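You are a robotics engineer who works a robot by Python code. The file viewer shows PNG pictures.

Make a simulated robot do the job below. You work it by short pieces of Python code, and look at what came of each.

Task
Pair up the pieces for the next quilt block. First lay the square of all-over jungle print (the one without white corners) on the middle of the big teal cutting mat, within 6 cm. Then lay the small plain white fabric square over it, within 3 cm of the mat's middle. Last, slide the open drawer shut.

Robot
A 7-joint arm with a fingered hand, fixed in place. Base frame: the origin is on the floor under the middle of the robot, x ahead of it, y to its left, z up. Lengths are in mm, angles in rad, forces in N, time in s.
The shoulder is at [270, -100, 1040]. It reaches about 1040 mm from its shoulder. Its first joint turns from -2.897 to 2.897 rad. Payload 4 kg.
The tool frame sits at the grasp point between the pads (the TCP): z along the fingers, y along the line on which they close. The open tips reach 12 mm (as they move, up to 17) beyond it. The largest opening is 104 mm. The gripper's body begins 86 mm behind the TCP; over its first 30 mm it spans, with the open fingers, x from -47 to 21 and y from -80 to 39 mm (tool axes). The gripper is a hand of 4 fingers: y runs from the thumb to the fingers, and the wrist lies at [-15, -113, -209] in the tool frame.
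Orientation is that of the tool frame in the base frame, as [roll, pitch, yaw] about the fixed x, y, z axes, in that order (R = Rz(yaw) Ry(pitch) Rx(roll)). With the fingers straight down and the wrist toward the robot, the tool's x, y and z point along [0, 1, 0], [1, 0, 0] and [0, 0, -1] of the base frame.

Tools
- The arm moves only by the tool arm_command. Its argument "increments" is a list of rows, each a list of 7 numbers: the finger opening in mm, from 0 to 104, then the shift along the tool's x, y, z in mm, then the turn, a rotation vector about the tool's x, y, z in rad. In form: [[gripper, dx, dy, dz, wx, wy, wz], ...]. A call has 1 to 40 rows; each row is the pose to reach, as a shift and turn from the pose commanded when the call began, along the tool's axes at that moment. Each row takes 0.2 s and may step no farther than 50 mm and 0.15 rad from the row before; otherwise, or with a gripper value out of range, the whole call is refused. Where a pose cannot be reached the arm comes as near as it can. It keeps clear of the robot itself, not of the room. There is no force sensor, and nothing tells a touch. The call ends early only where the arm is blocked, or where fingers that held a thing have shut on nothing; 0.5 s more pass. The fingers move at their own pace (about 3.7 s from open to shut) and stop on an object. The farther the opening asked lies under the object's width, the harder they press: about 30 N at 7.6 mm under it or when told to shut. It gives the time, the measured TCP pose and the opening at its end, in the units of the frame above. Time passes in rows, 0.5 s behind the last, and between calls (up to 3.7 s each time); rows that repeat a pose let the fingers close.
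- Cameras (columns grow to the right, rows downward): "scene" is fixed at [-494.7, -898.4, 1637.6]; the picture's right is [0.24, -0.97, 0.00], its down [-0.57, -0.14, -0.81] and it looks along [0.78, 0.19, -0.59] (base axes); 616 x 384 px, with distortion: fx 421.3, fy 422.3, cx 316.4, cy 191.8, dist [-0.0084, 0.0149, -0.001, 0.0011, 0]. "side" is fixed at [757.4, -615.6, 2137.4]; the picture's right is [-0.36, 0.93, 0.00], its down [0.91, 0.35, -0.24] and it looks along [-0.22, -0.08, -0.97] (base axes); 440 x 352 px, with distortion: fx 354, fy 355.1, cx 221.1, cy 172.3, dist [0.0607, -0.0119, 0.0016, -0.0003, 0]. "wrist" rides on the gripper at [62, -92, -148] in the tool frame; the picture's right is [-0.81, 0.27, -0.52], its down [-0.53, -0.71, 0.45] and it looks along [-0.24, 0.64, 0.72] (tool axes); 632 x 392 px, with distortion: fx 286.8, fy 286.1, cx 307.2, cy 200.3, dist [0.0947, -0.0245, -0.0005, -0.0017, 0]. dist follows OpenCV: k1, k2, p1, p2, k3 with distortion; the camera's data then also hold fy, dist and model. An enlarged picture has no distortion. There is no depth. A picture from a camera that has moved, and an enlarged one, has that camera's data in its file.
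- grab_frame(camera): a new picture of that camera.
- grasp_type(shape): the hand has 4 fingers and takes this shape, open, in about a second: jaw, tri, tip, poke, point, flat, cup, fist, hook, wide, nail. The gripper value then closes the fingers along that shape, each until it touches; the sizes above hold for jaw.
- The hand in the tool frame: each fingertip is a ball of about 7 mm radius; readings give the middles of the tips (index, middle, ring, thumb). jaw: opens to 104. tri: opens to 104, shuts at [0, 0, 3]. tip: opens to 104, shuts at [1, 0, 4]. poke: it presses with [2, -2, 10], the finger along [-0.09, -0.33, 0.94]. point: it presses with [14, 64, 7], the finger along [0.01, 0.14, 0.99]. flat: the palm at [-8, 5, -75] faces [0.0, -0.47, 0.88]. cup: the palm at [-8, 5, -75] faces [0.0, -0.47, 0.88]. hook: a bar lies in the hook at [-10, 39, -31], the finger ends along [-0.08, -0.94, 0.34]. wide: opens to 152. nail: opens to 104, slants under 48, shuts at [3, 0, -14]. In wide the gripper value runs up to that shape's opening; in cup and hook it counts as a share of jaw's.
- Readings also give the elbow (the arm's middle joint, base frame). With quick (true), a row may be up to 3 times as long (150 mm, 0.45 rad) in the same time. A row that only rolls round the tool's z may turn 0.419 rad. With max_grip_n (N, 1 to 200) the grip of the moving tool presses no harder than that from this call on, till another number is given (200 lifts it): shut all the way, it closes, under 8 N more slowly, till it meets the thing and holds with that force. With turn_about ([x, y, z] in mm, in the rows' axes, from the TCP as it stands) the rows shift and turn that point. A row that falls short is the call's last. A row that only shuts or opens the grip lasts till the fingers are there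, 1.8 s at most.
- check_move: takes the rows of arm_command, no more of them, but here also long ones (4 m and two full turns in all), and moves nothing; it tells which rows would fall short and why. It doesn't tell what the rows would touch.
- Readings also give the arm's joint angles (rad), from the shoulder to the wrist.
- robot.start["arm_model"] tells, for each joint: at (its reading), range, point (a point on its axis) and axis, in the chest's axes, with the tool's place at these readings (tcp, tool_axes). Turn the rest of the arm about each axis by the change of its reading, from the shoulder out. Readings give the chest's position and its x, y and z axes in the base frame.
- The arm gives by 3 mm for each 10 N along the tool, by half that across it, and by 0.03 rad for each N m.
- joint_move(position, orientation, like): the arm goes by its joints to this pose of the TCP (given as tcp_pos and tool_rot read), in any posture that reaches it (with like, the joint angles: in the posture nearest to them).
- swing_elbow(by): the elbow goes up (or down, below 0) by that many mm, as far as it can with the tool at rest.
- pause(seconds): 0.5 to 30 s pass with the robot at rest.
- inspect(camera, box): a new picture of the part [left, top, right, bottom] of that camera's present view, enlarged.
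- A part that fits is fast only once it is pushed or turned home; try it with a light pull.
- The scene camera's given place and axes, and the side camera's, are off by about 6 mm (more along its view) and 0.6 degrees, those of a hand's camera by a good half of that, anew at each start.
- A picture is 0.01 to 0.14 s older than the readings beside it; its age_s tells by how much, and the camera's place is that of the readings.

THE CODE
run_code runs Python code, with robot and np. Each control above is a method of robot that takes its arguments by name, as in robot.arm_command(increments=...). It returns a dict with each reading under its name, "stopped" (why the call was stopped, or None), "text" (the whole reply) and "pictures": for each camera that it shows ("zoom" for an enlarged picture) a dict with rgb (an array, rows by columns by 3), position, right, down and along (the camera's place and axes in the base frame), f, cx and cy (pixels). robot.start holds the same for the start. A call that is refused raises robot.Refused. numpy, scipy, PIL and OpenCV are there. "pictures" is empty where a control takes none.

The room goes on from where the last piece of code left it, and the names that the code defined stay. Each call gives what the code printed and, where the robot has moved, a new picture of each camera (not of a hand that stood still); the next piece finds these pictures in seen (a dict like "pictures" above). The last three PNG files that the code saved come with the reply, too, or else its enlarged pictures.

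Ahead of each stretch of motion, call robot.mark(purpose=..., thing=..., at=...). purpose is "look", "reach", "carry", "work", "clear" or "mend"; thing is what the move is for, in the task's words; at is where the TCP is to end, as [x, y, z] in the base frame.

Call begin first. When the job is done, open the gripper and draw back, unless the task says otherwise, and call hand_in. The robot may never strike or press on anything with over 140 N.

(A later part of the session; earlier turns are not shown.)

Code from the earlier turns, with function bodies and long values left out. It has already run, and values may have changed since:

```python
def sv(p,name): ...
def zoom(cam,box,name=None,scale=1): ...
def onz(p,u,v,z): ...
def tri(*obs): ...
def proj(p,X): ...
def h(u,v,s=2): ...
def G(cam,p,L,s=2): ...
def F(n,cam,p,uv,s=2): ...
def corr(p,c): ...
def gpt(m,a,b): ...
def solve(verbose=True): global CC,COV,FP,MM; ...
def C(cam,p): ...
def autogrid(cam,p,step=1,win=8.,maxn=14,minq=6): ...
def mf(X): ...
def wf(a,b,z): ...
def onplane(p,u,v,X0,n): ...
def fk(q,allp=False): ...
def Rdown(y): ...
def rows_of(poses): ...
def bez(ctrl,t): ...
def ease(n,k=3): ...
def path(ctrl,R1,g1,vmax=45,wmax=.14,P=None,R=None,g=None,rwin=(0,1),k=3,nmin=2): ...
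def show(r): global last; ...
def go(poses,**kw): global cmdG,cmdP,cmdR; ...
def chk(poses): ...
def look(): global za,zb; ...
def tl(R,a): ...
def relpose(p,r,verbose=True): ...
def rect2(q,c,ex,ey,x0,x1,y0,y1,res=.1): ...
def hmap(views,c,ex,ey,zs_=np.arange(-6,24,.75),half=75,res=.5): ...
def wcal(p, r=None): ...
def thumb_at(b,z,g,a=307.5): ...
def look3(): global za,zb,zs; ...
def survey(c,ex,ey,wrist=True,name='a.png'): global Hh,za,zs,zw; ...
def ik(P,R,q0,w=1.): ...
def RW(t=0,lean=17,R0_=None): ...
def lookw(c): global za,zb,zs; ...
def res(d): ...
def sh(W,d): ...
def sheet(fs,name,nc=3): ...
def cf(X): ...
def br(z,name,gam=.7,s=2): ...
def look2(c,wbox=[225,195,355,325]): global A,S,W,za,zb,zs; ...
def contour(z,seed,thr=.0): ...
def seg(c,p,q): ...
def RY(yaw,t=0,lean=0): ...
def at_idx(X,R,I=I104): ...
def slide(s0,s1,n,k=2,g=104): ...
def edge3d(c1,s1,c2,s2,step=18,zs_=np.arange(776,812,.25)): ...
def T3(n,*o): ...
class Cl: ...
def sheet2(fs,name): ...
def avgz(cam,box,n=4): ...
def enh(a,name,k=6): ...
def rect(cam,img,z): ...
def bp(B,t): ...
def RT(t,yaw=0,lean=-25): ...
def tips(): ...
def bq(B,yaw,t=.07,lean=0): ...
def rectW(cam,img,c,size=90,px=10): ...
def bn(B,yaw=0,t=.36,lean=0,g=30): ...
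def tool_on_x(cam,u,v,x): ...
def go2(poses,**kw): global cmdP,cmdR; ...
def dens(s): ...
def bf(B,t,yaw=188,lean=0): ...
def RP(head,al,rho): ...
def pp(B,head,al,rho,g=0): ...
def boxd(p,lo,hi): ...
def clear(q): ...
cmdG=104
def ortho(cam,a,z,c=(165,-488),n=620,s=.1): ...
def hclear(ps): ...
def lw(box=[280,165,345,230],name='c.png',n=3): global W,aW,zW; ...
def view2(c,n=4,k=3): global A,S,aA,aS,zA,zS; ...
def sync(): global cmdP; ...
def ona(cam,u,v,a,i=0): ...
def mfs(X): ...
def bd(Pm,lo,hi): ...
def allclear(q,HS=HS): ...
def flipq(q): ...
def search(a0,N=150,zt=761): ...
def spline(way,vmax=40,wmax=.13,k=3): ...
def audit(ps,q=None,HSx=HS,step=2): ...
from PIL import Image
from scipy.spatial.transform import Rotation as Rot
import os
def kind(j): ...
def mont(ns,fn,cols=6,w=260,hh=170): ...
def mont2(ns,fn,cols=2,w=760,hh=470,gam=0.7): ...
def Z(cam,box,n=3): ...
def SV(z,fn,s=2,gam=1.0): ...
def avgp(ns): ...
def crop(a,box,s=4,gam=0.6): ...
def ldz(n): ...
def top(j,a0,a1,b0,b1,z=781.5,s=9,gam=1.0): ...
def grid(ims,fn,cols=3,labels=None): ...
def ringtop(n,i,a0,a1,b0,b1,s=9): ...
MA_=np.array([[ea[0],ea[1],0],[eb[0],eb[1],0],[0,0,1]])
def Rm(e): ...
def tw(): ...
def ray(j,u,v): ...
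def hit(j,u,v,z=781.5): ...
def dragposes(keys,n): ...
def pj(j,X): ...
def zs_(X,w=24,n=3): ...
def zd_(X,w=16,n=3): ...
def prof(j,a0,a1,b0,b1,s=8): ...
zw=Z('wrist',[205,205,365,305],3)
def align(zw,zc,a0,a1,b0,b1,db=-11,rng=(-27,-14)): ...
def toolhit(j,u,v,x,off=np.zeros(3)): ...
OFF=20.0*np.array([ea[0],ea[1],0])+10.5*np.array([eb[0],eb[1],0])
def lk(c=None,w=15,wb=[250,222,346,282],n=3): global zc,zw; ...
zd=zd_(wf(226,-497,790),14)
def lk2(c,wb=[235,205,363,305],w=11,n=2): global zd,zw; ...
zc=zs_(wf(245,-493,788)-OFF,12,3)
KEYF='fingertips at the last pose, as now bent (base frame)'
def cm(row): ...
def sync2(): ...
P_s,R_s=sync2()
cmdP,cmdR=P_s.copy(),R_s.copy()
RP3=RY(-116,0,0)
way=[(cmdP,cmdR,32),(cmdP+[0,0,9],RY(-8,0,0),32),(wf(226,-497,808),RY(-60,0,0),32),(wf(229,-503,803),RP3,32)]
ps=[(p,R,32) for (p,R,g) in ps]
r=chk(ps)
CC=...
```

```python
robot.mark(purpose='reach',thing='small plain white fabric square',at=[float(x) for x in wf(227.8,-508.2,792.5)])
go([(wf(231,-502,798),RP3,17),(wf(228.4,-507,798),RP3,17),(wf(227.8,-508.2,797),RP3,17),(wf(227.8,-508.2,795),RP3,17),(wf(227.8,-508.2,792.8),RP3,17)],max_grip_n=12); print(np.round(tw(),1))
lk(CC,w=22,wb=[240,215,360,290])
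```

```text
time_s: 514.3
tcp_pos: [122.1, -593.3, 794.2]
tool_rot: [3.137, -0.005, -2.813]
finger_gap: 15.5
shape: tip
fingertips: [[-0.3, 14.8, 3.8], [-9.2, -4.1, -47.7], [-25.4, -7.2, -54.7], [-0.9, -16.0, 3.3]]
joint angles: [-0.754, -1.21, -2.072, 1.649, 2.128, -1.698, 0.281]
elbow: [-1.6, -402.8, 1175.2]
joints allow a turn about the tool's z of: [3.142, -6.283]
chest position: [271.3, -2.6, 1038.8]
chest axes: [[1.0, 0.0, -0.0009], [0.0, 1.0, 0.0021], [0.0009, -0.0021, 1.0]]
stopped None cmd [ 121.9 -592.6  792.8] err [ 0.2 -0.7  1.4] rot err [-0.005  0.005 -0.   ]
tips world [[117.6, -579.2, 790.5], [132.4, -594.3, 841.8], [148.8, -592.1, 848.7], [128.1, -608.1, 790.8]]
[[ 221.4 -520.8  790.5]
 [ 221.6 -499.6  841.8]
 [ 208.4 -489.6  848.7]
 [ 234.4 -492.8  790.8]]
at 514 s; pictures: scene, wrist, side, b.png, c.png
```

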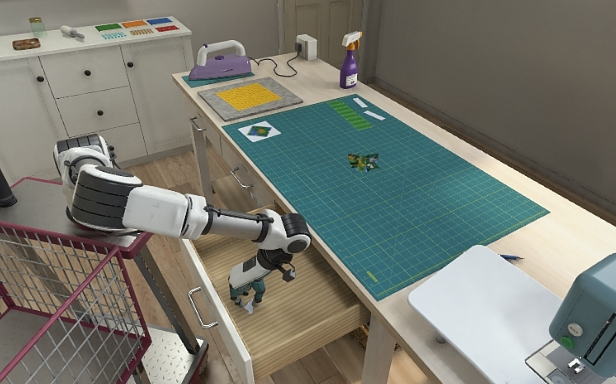

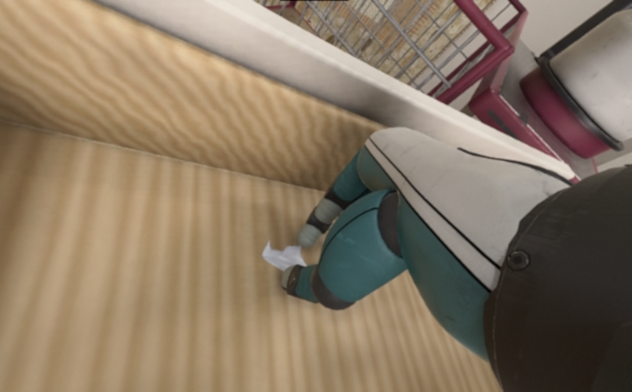

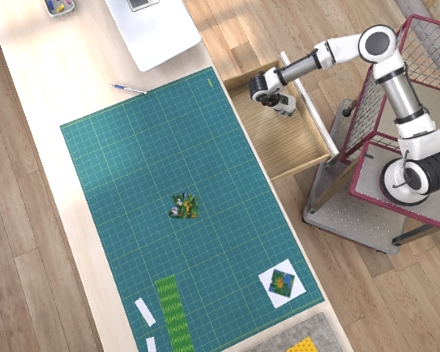

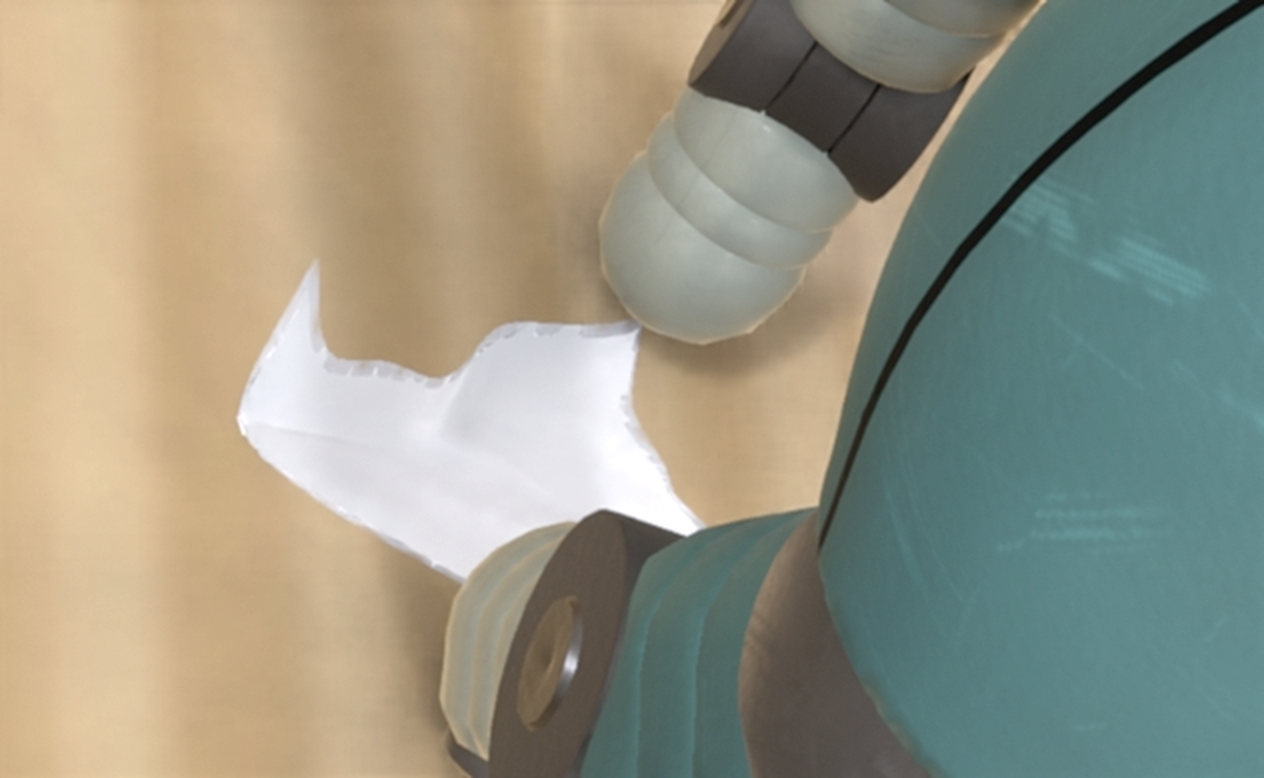

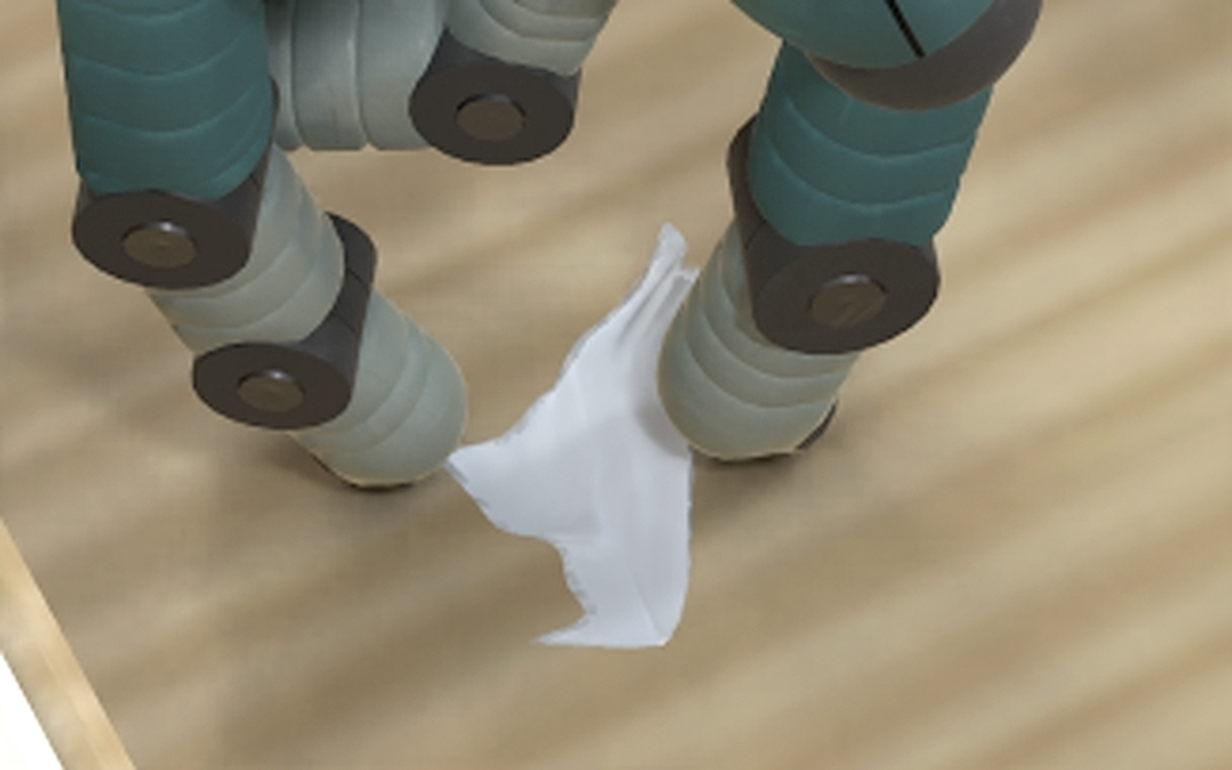

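```python
go([(cmdP,RP3,8)],max_grip_n=12); print(np.round(tw(),1))
lk(CC,w=22,wb=[240,215,360,290])
```

```text
time_s: 515.6
tcp_pos: [123.1, -593.7, 793.8]
tool_rot: [3.137, -0.005, -2.813]
finger_gap: 8.3
shape: tip
fingertips: [[2.1, 7.0, 2.7], [-8.0, -3.9, -48.4], [-24.6, -7.0, -57.5], [-0.1, -6.9, 2.6]]
joint angles: [-0.754, -1.211, -2.073, 1.649, 2.124, -1.695, 0.283]
elbow: [-0.7, -403.2, 1170.5]
joints allow a turn about the tool's z of: [3.142, -6.283]
chest position: [271.3, -2.8, 1038.8]
chest axes: [[1.0, 0.0, -0.0009], [0.0, 1.0, 0.0023], [0.0009, -0.0023, 1.0]]
stopped None cmd [ 121.9 -592.6  792.8] err [ 1.2 -1.1  1. ] rot err [-0.005  0.005 -0.   ]
tips world [[118.8, -587.7, 791.1], [132.2, -594.9, 842.1], [149.0, -592.5, 851.1], [125.4, -600.2, 791.2]]
[[ 226.6 -513.8  791.1]
 [ 222.2 -499.3  842.1]
 [ 208.6 -489.2  851.1]
 [ 230.7 -500.4  791.2]]
at 516 s; pictures: scene, wrist, side, b.png, c.png
```

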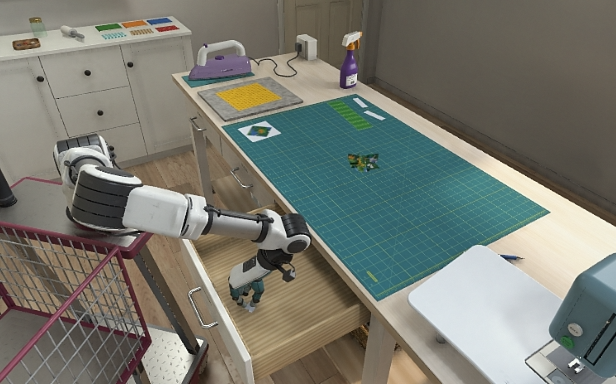

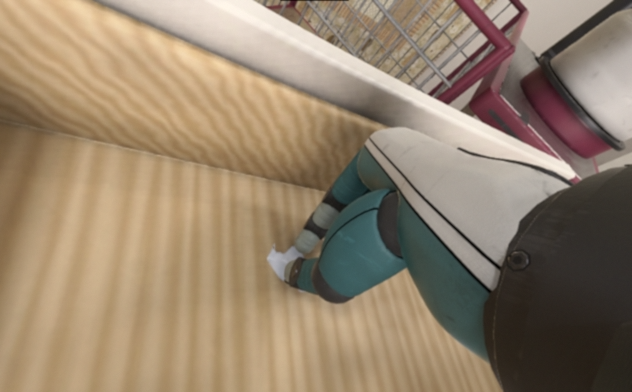

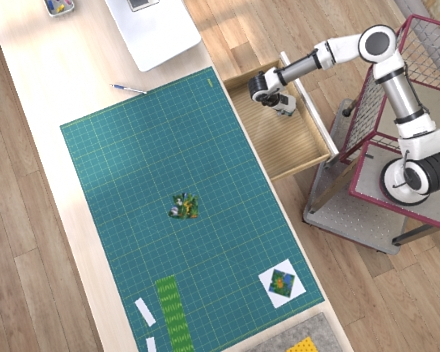

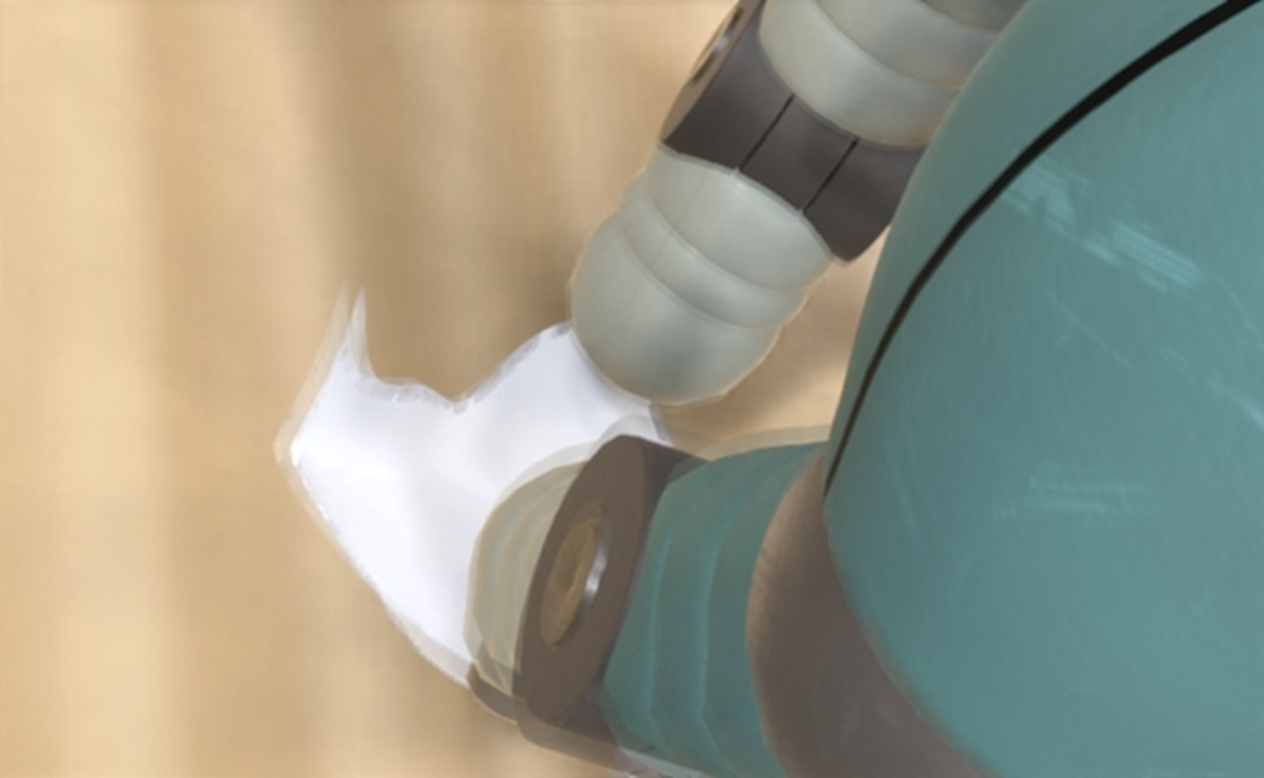

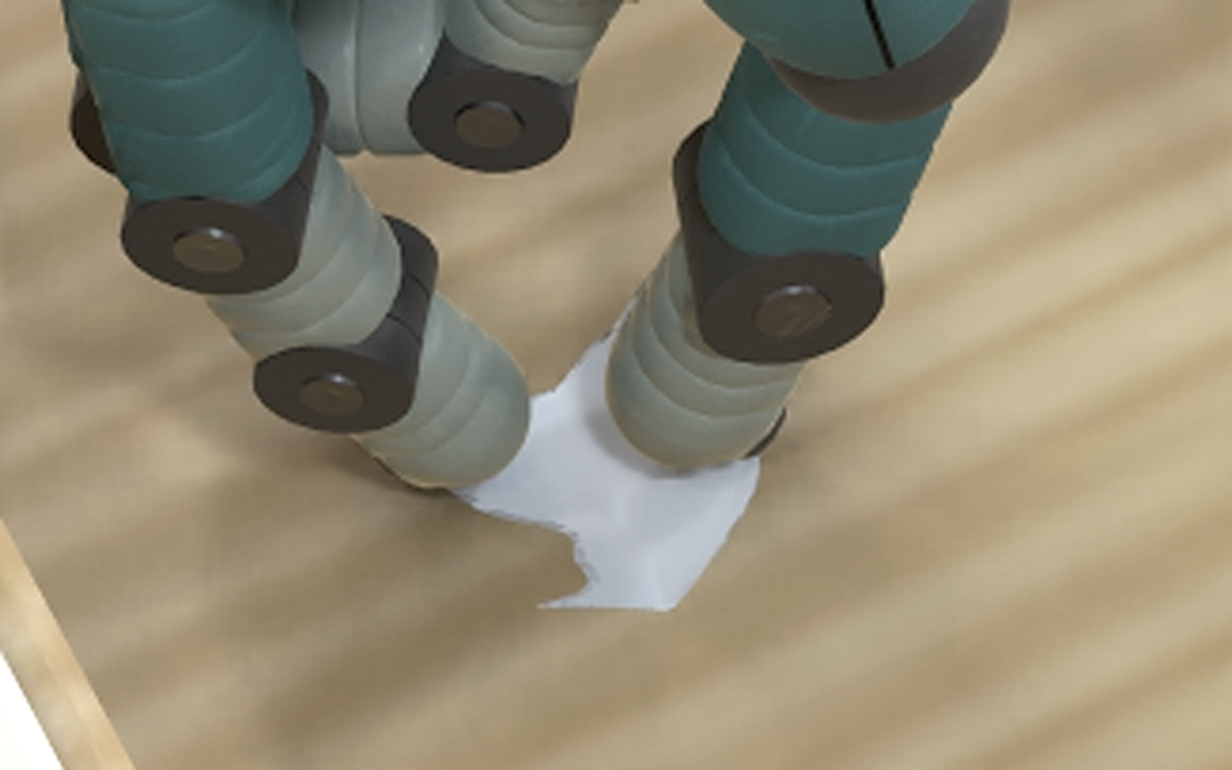

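```python
zc0=zc
robot.mark(purpose='carry',thing='small plain white fabric square',at=[float(x) for x in wf(227.8,-508.2,800)])
go([(wf(227.8,-508.2,z_),RP3,8) for z_ in (794,795.2,796.4,797.6,798.8,800)],max_grip_n=12); print(np.round(tw(),1))
lk(CC,w=22,wb=[240,215,360,290])
```

```text
time_s: 517.8
tcp_pos: [122.6, -593.8, 798.9]
tool_rot: [3.137, -0.005, -2.813]
finger_gap: 8.4
shape: tip
fingertips: [[0.8, 12.1, 4.3], [-8.1, -4.0, -47.8], [-25.2, -7.0, -54.8], [-0.1, -12.1, 3.6]]
joint angles: [-0.752, -1.203, -2.066, 1.651, 2.131, -1.703, 0.281]
elbow: [-1.9, -401.0, 1176.2]
joints allow a turn about the tool's z of: [3.142, -6.283]
chest position: [271.3, -2.8, 1038.8]
chest axes: [[1.0, 0.0, -0.0009], [0.0, 1.0, 0.0023], [0.0009, -0.0023, 1.0]]
stopped None cmd [ 121.9 -592.6  800. ] err [ 0.7 -1.2 -1.1] rot err [-0.005  0.005 -0.   ]
tips world [[117.9, -582.6, 794.7], [131.9, -595.1, 846.6], [149.1, -592.4, 853.5], [126.6, -605.2, 795.2]]
[[ 223.6 -518.1  794.7]
 [ 222.5 -499.4  846.6]
 [ 208.5 -489.2  853.5]
 [ 233.4 -496.   795.2]]
at 518 s; pictures: scene, wrist, side, b.png, c.png
```

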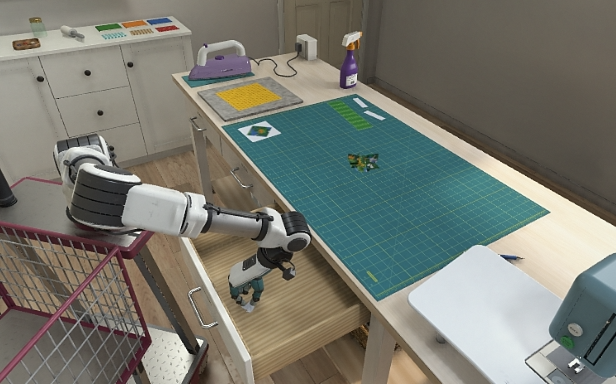

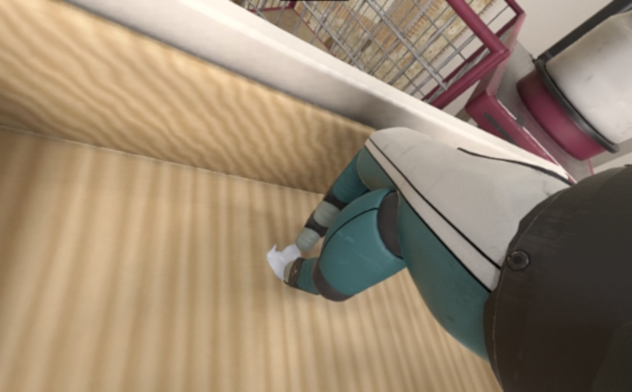

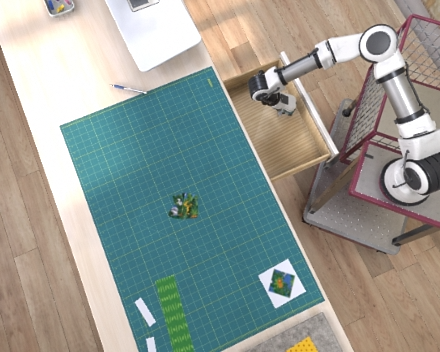

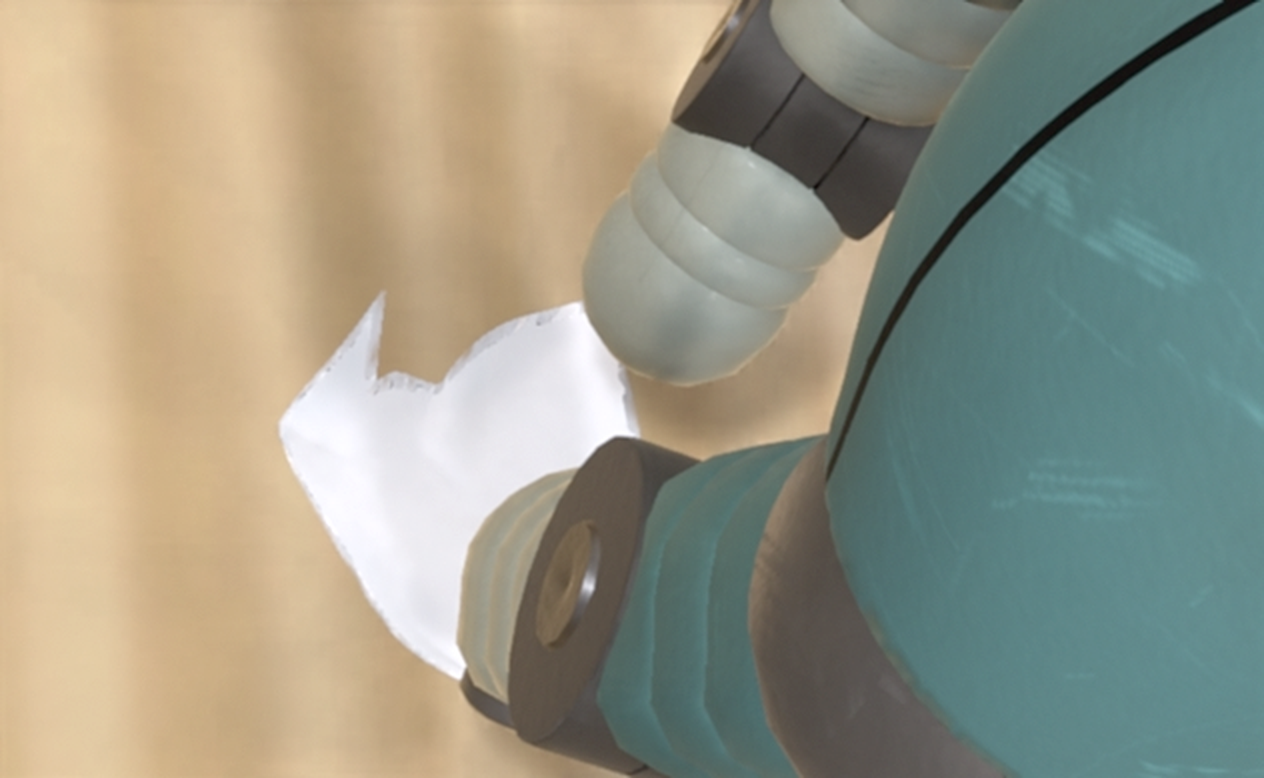

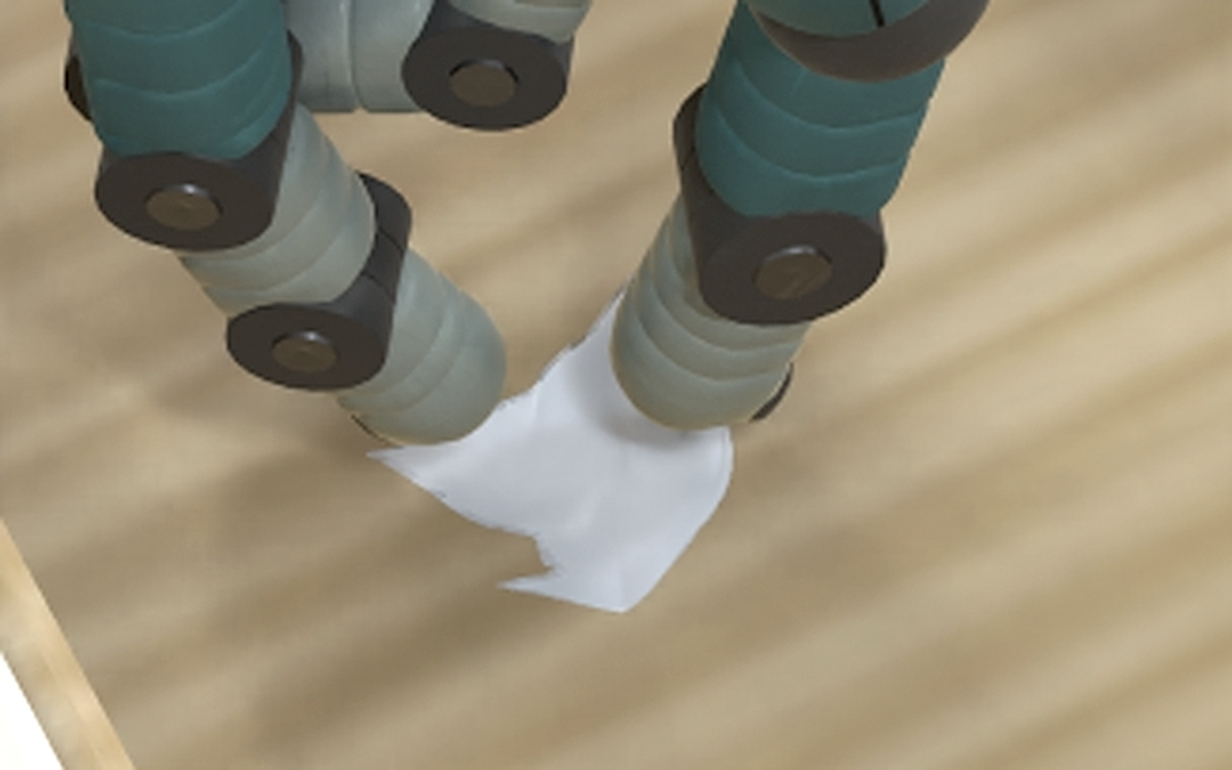

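```python
robot.mark(purpose='mend',thing='small plain white fabric square',at=[float(x) for x in bq(wf(214,-510,808),-116,.07,0)[0]])
way=[(cmdP,cmdR,8),(wf(232,-492,812),RY(-116,.03,0),104),bq(wf(214,-510,808),-116,.07,0)]
ps=spline(way,vmax=9); ps=[(p,R,8 if k<1 else 104) for k,(p,R,g) in enumerate(ps)]
audit(ps,step=3); r=chk(ps)
if 'every row' in r['text']:
    go(ps,max_grip_n=12); print(np.round(tw(),1))
```

```text
0 [ 228.3 -506.4  801.9] [-0.75 -1.21 -2.06  1.65  2.13 -1.7   0.28] 0.0 {'panel': 8, 'floor': 9, 'fwall': -6}
3 [ 232.5 -489.7  812.3] [-0.77 -1.2  -2.04  1.62  2.14 -1.7   0.28] 0.0 {'panel': 25, 'floor': 18, 'fwall': 11}
6 [ 237.4 -466.3  814.4] [-0.81 -1.21 -2.04  1.57  2.14 -1.7   0.27] 0.0 {'floor': 18, 'fwall': 35}
8 [ 238.8 -458.5  814.5] [-0.82 -1.21 -2.04  1.55  2.14 -1.7   0.27] 0.0 {'floor': 18, 'fwall': 43}
9 every row is in reach
fingertips at the last pose, as now bent (base frame): [[145.0, -625.0, 809.0], [157.0, -634.0, 861.0], [174.0, -631.0, 870.0], [153.0, -647.0, 812.0]]
time_s: 520.0
tcp_pos: [150.1, -636.4, 815.1]
tool_rot: [-3.075, -0.003, -2.811]
finger_gap: 97.4
shape: tip
fingertips: [[-0.5, 58.2, 2.2], [-8.1, -4.0, -47.8], [-25.2, -7.0, -54.8], [-0.5, -59.0, 2.2]]
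joint angles: [-0.817, -1.21, -2.032, 1.553, 2.136, -1.703, 0.274]
elbow: [19.1, -416.8, 1171.1]
joints allow a turn about the tool's z of: [3.142, -6.283]
chest position: [271.4, -2.9, 1038.8]
chest axes: [[1.0, 0.0, -0.0009], [0.0, 1.0, 0.0024], [0.0009, -0.0024, 1.0]]
stopped None cmd [ 149.2 -635.6  814.5] err [ 0.9 -0.8  0.6] rot err [-0.003  0.003 -0.002]
tips world [[131.8, -581.5, 809.0], [158.2, -634.5, 863.0], [175.2, -631.3, 870.2], [169.7, -692.1, 816.8]]
[[ 213.  -509.2  809. ]
 [ 231.6 -452.9  863. ]
 [ 217.3 -443.2  870.2]
 [ 264.  -404.   816.8]]
at 520 s; pictures: scene, wrist, side
```

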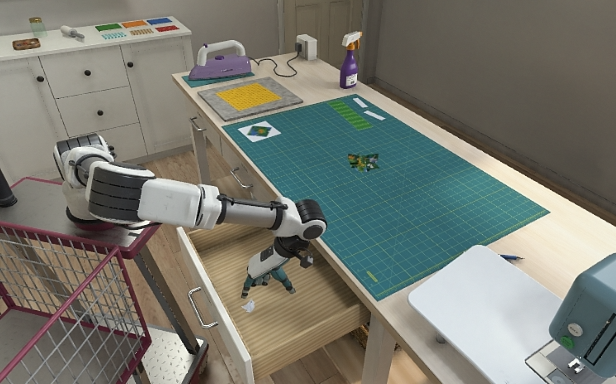

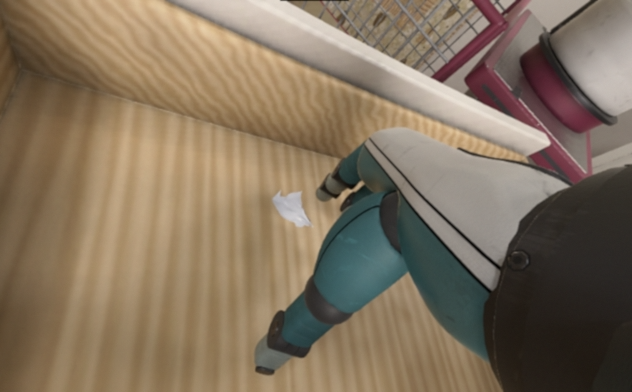

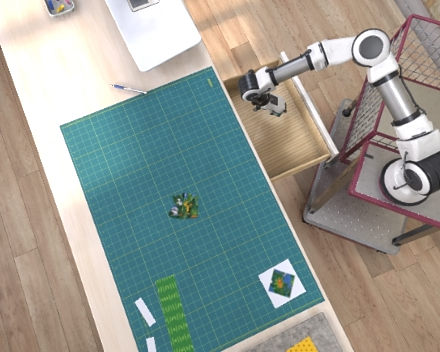

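```python
def zw_(X,w=45,n=3):
    p=robot.grab_frame(camera='wrist')['pictures']['wrist']; u,v=pj(p,X)
    return Z('wrist',[int(u-w),int(v-w*.62),int(u+w),int(v+w*.62)],n)
WC=wf(229,-506,782)
zw=zw_(WC,60); zc=zs_(WC-OFF,22,4)
c_,da=align(zw,zc,205,262,-486,-478); print(c_,da)
grid([top(zw,195,265,-535,-475,s=11),top(zc,195+da,265+da,-546,-486,s=11)],'a.png',cols=2)
print(mf(zw['position']))
```

```text
0.96 -21.75
[ 330.7 -409.4  969.4]
at 526 s; pictures: a.png
```

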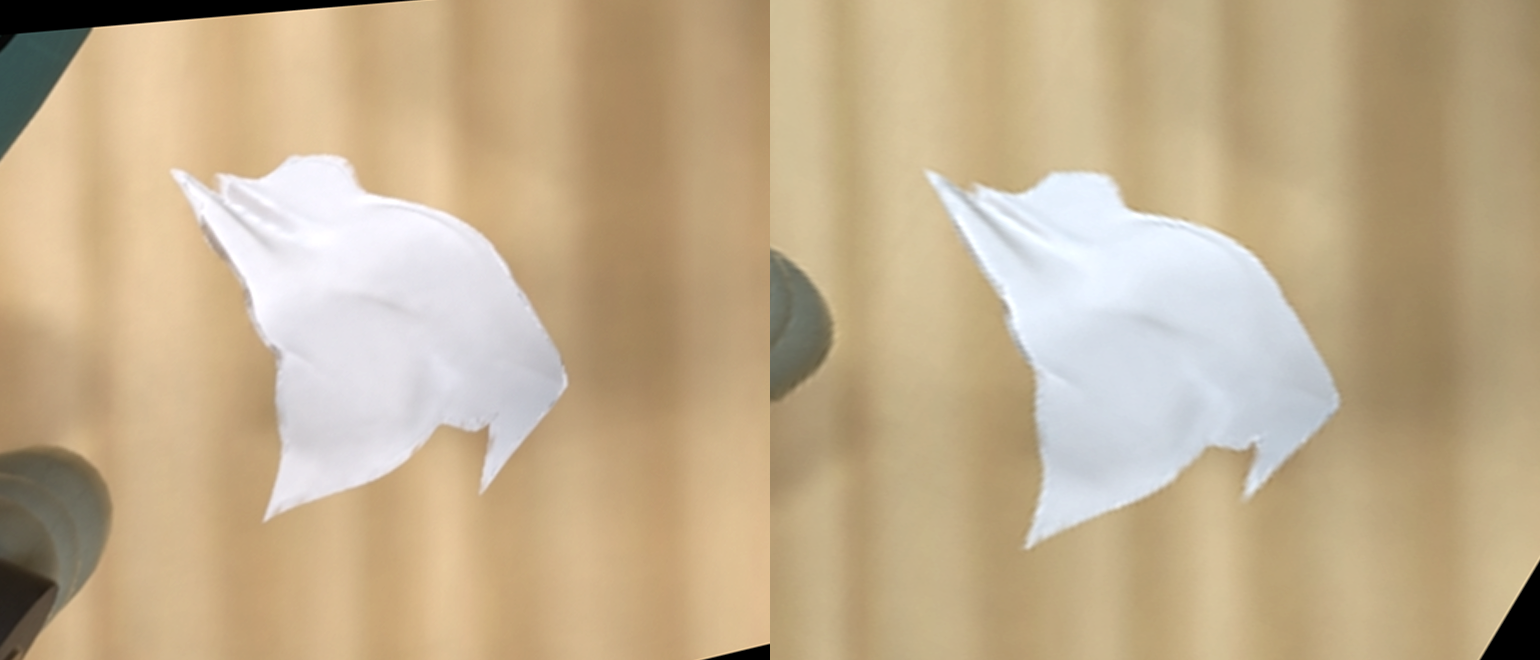

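```python
RP4=RY(-44,0,0)
robot.mark(purpose='reach',thing='small plain white fabric square',at=[float(x) for x in wf(226,-502.5,796)])
way=[(cmdP,cmdR,104),(wf(228,-490,812),RY(-70,.02,0),34),(wf(226,-502.5,800),RP4,34)]
ps=spline(way,vmax=8,wmax=.12); ps=[(p,R,34) for (p,R,g) in ps]
audit(ps,step=4); r=chk(ps)
if 'every row' in r['text']:
    go(ps,max_grip_n=12); print(np.round(tw(),1))
```

```text
0 [ 238.1 -460.1  814.5] [-0.82 -1.21 -2.03  1.56  2.12 -1.7   0.25] 0.0 {'floor': 18, 'fwall': 40}
4 [ 231.6 -477.5  813.7] [-0.8  -1.17 -2.03  1.73  1.93 -1.69 -0.01] 0.0 {'panel': 32, 'floor': 19, 'fwall': 18}
8 [ 227.2 -493.9  810.2] [-0.75 -1.12 -2.03  1.93  1.69 -1.62 -0.29] 0.0 {'panel': 22, 'floor': 17, 'fwall': 8}
12 [ 226.  -502.5  800. ] [-0.7  -1.1  -2.05  2.07  1.49 -1.52 -0.47] 0.0 {'panel': 13, 'floor': 7, 'fwall': 5}
13 every row is in reach
fingertips at the last pose, as now bent (base frame): [[69.0, -597.0, 798.0], [131.0, -588.0, 847.0], [134.0, -571.0, 855.0], [186.0, -595.0, 798.0]]
time_s: 530.1
tcp_pos: [128.0, -595.9, 799.6]
tool_rot: [3.141, 0.002, -1.557]
finger_gap: 33.9
shape: tip
fingertips: [[-0.5, 24.1, 4.3], [-9.3, -4.3, -47.3], [-25.2, -7.0, -54.8], [0.0, -25.2, 2.6]]
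joint angles: [-0.695, -1.1, -2.039, 2.068, 1.485, -1.527, -0.473]
elbow: [-4.6, -374.9, 1218.3]
joints allow a turn about the tool's z of: [4.538, -5.411]
chest position: [271.4, -2.6, 1038.8]
chest axes: [[1.0, 0.0, -0.0009], [0.0, 1.0, 0.0021], [0.0009, -0.0021, 1.0]]
stopped None cmd [ 127.2 -595.4  800. ] err [ 0.8 -0.5 -0.4] rot err [-0.001 -0.002  0.001]
tips world [[103.9, -595.7, 795.3], [132.2, -586.6, 846.9], [134.7, -570.7, 854.4], [153.2, -595.5, 797.0]]
[[ 242.8 -518.7  795.3]
 [ 216.3 -505.2  846.9]
 [ 203.3 -514.7  854.4]
 [ 207.7 -484.1  797. ]]
at 530 s; pictures: scene, wrist, side
```

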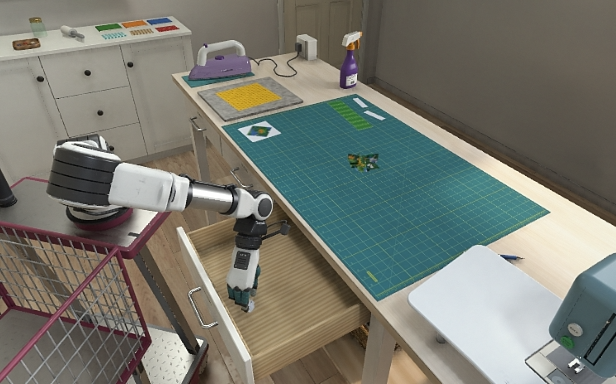

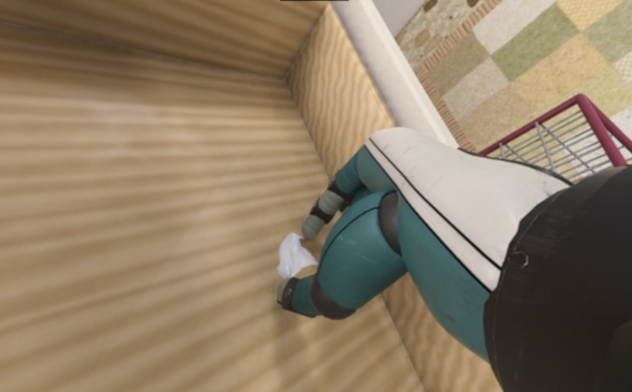

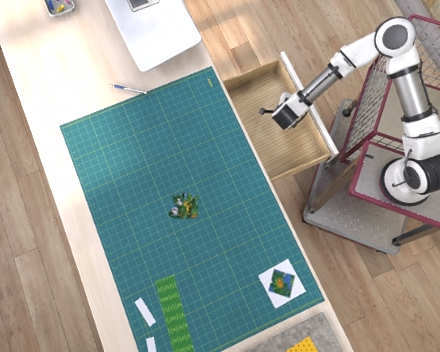

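```python
def lk3(c,ws=20,wd=10,wb=[235,205,363,305],n=2):
    global zw,zd,zc
    zw=Z('wrist',wb,n);SV(zw,'b.png',2,0.8)
    zd=zd_(c,wd,n); zc=zs_(c-OFF,ws,n)
    SV(zd,'c.png',2,0.8);SV(zc,'d.png',2,0.8)
    A=Image.open('c.png');B=Image.open('d.png'); A=A.resize((int(A.width*B.height/A.height),B.height))
    M_=Image.new('RGB',(A.width+B.width-400,B.height)); M_.paste(B.crop((200,0,B.width-200,B.height)),(0,0)); M_.paste(A,(B.width-400,0)); M_.save('c.png'); os.remove('d.png')
CC=wf(226,-503,786); lk3(CC)
r=robot.pause(seconds=0.5) if False else None
```

```text
at 530 s; pictures: b.png, c.png
```

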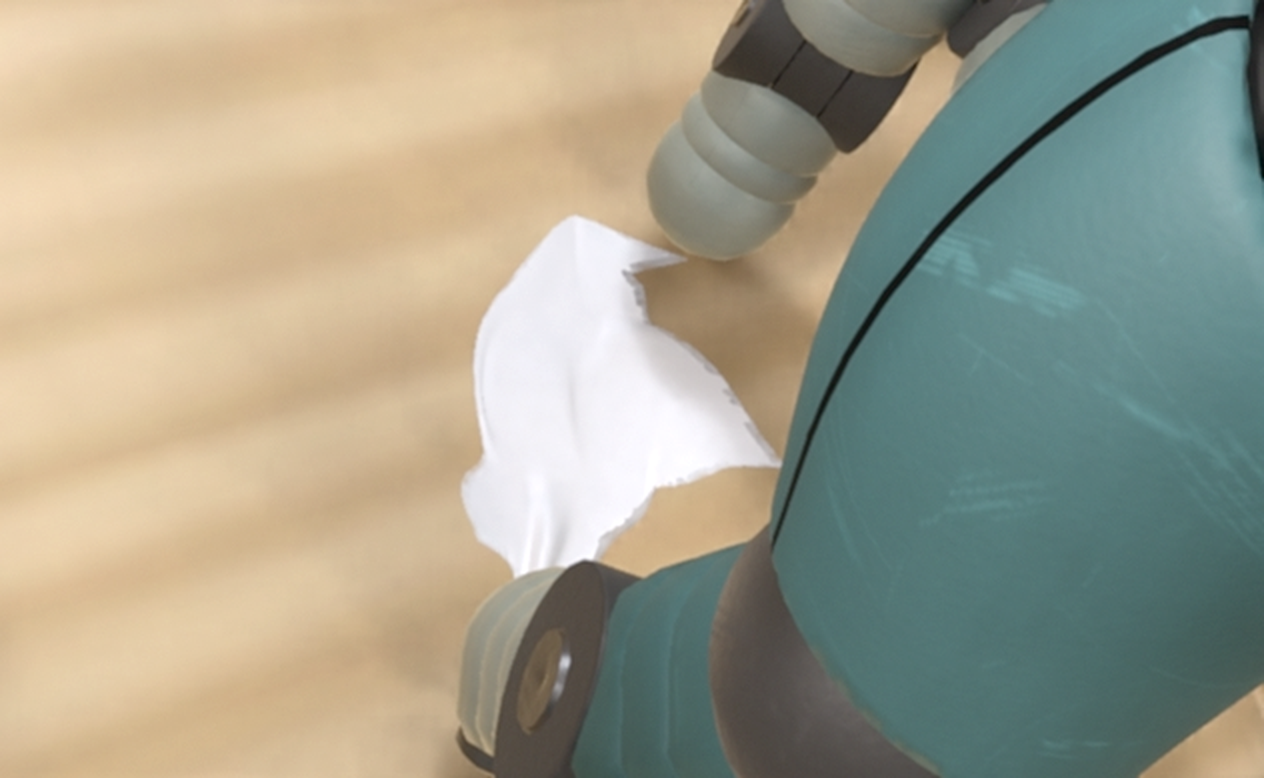

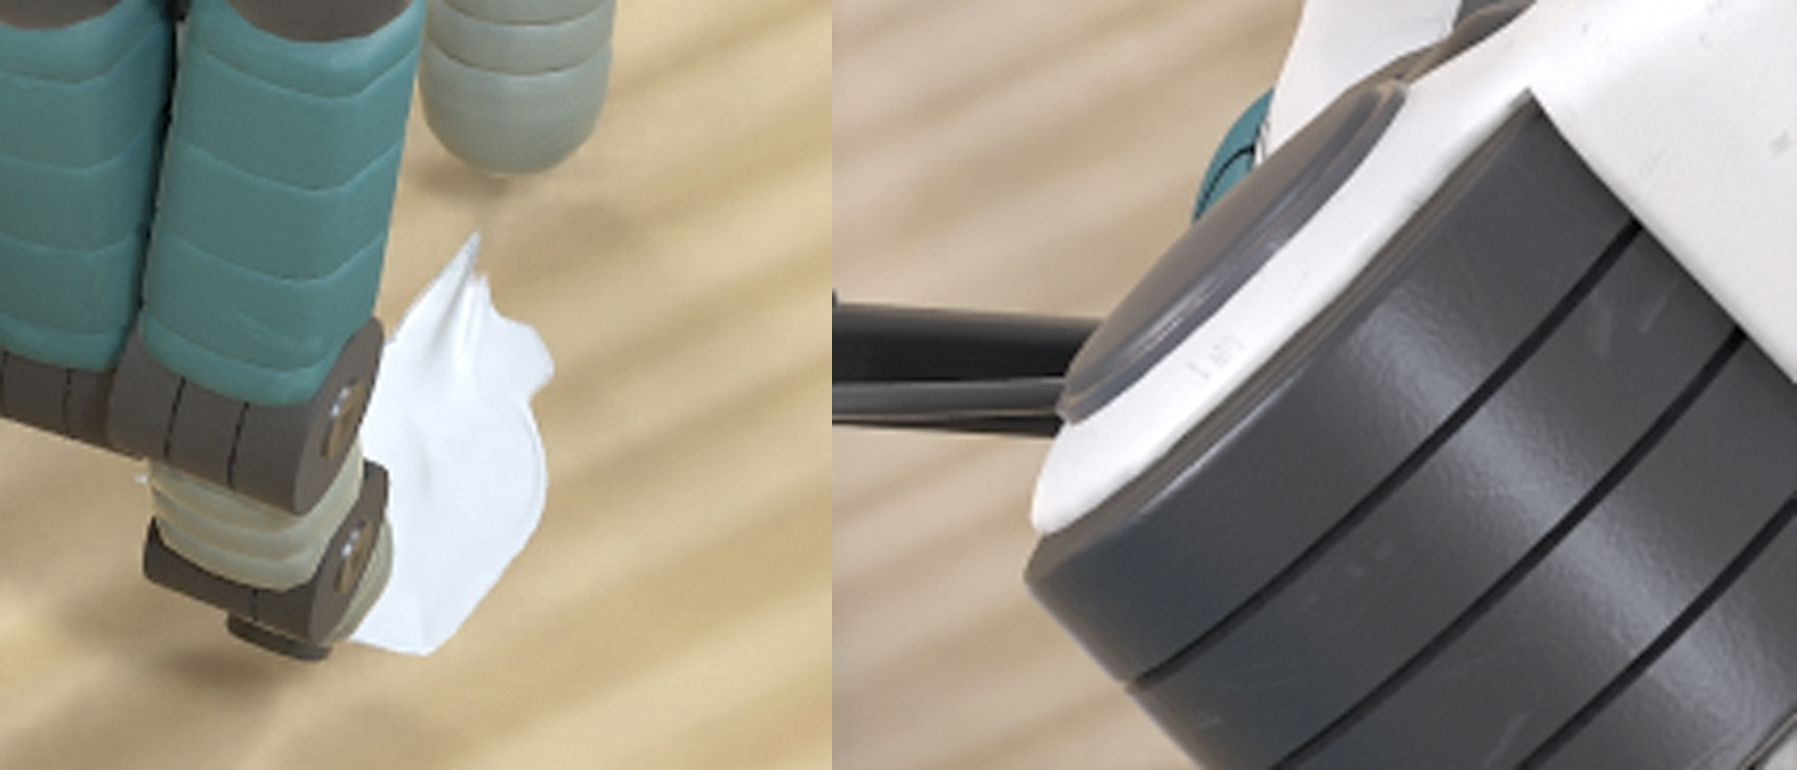

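```python
def rel(p,q,R=None):
    R=cmdR if R is None else R; return np.round((MA_@R).T@(np.array(p)-np.array(q)),1)
bI=hit(zw,722/2,185/2,795.5); print('hook',rel(hit(zw,688/2,259/2,783.9),bI),'apex',rel(hit(zw,575/2,216/2,782.4),bI))
bT=hit(zc,716/2,80/2,796.5); print('thin',rel(hit(zc,678/2,231/2,784.3),bT),'tip2',rel(hit(zc,683/2,275/2,783.8),bT))
```

```text
hook [-3.8 -0.5 11.6] apex [ 7.4 -2.  13.1]
thin [-2.2  6.3 12.2] tip2 [-0.5 10.2 12.7]
at 530 s; pictures: none, as the robot has not moved
```

```python
P4=wf(226,-502.5,795.2)+RP4@np.array([-1.5,2.5,0])
go([(P4+[0,0,3],RP4,34),(P4+[0,0,1],RP4,34),(P4,RP4,34),(P4,RP4,34),(P4,RP4,28),(P4,RP4,24)],max_grip_n=5); print(np.round(tw(),1))
CC=wf(226,-503,792); lk(CC,w=20,wb=[235,205,363,305],n=2)
```

```text
time_s: 532.0
tcp_pos: [125.3, -593.8, 795.0]
tool_rot: [3.141, 0.001, -1.56]
finger_gap: 21.3
shape: tip
fingertips: [[0.7, 14.1, 3.4], [-9.5, -3.7, -52.0], [-24.4, -7.3, -60.3], [0.8, -12.2, 2.6]]
joint angles: [-0.691, -1.105, -2.047, 2.073, 1.477, -1.522, -0.466]
elbow: [-6.9, -374.5, 1212.0]
joints allow a turn about the tool's z of: [4.538, -5.411]
chest position: [271.4, -2.6, 1038.8]
chest axes: [[1.0, 0.0, -0.0009], [0.0, 1.0, 0.0021], [0.0009, -0.0021, 1.0]]
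stopped None cmd [ 124.7 -593.9  795.2] err [ 0.6  0.1 -0.2] rot err [-0.001 -0.001  0.004]
tips world [[111.2, -594.6, 791.6], [128.9, -584.3, 847.0], [132.4, -569.4, 855.3], [137.5, -594.5, 792.4]]
[[ 236.9 -514.3  791.6]
 [ 217.  -509.1  847. ]
 [ 204.  -517.3  855.3]
 [ 218.1 -495.9  792.4]]
at 532 s; pictures: scene, wrist, side, b.png, c.png
```

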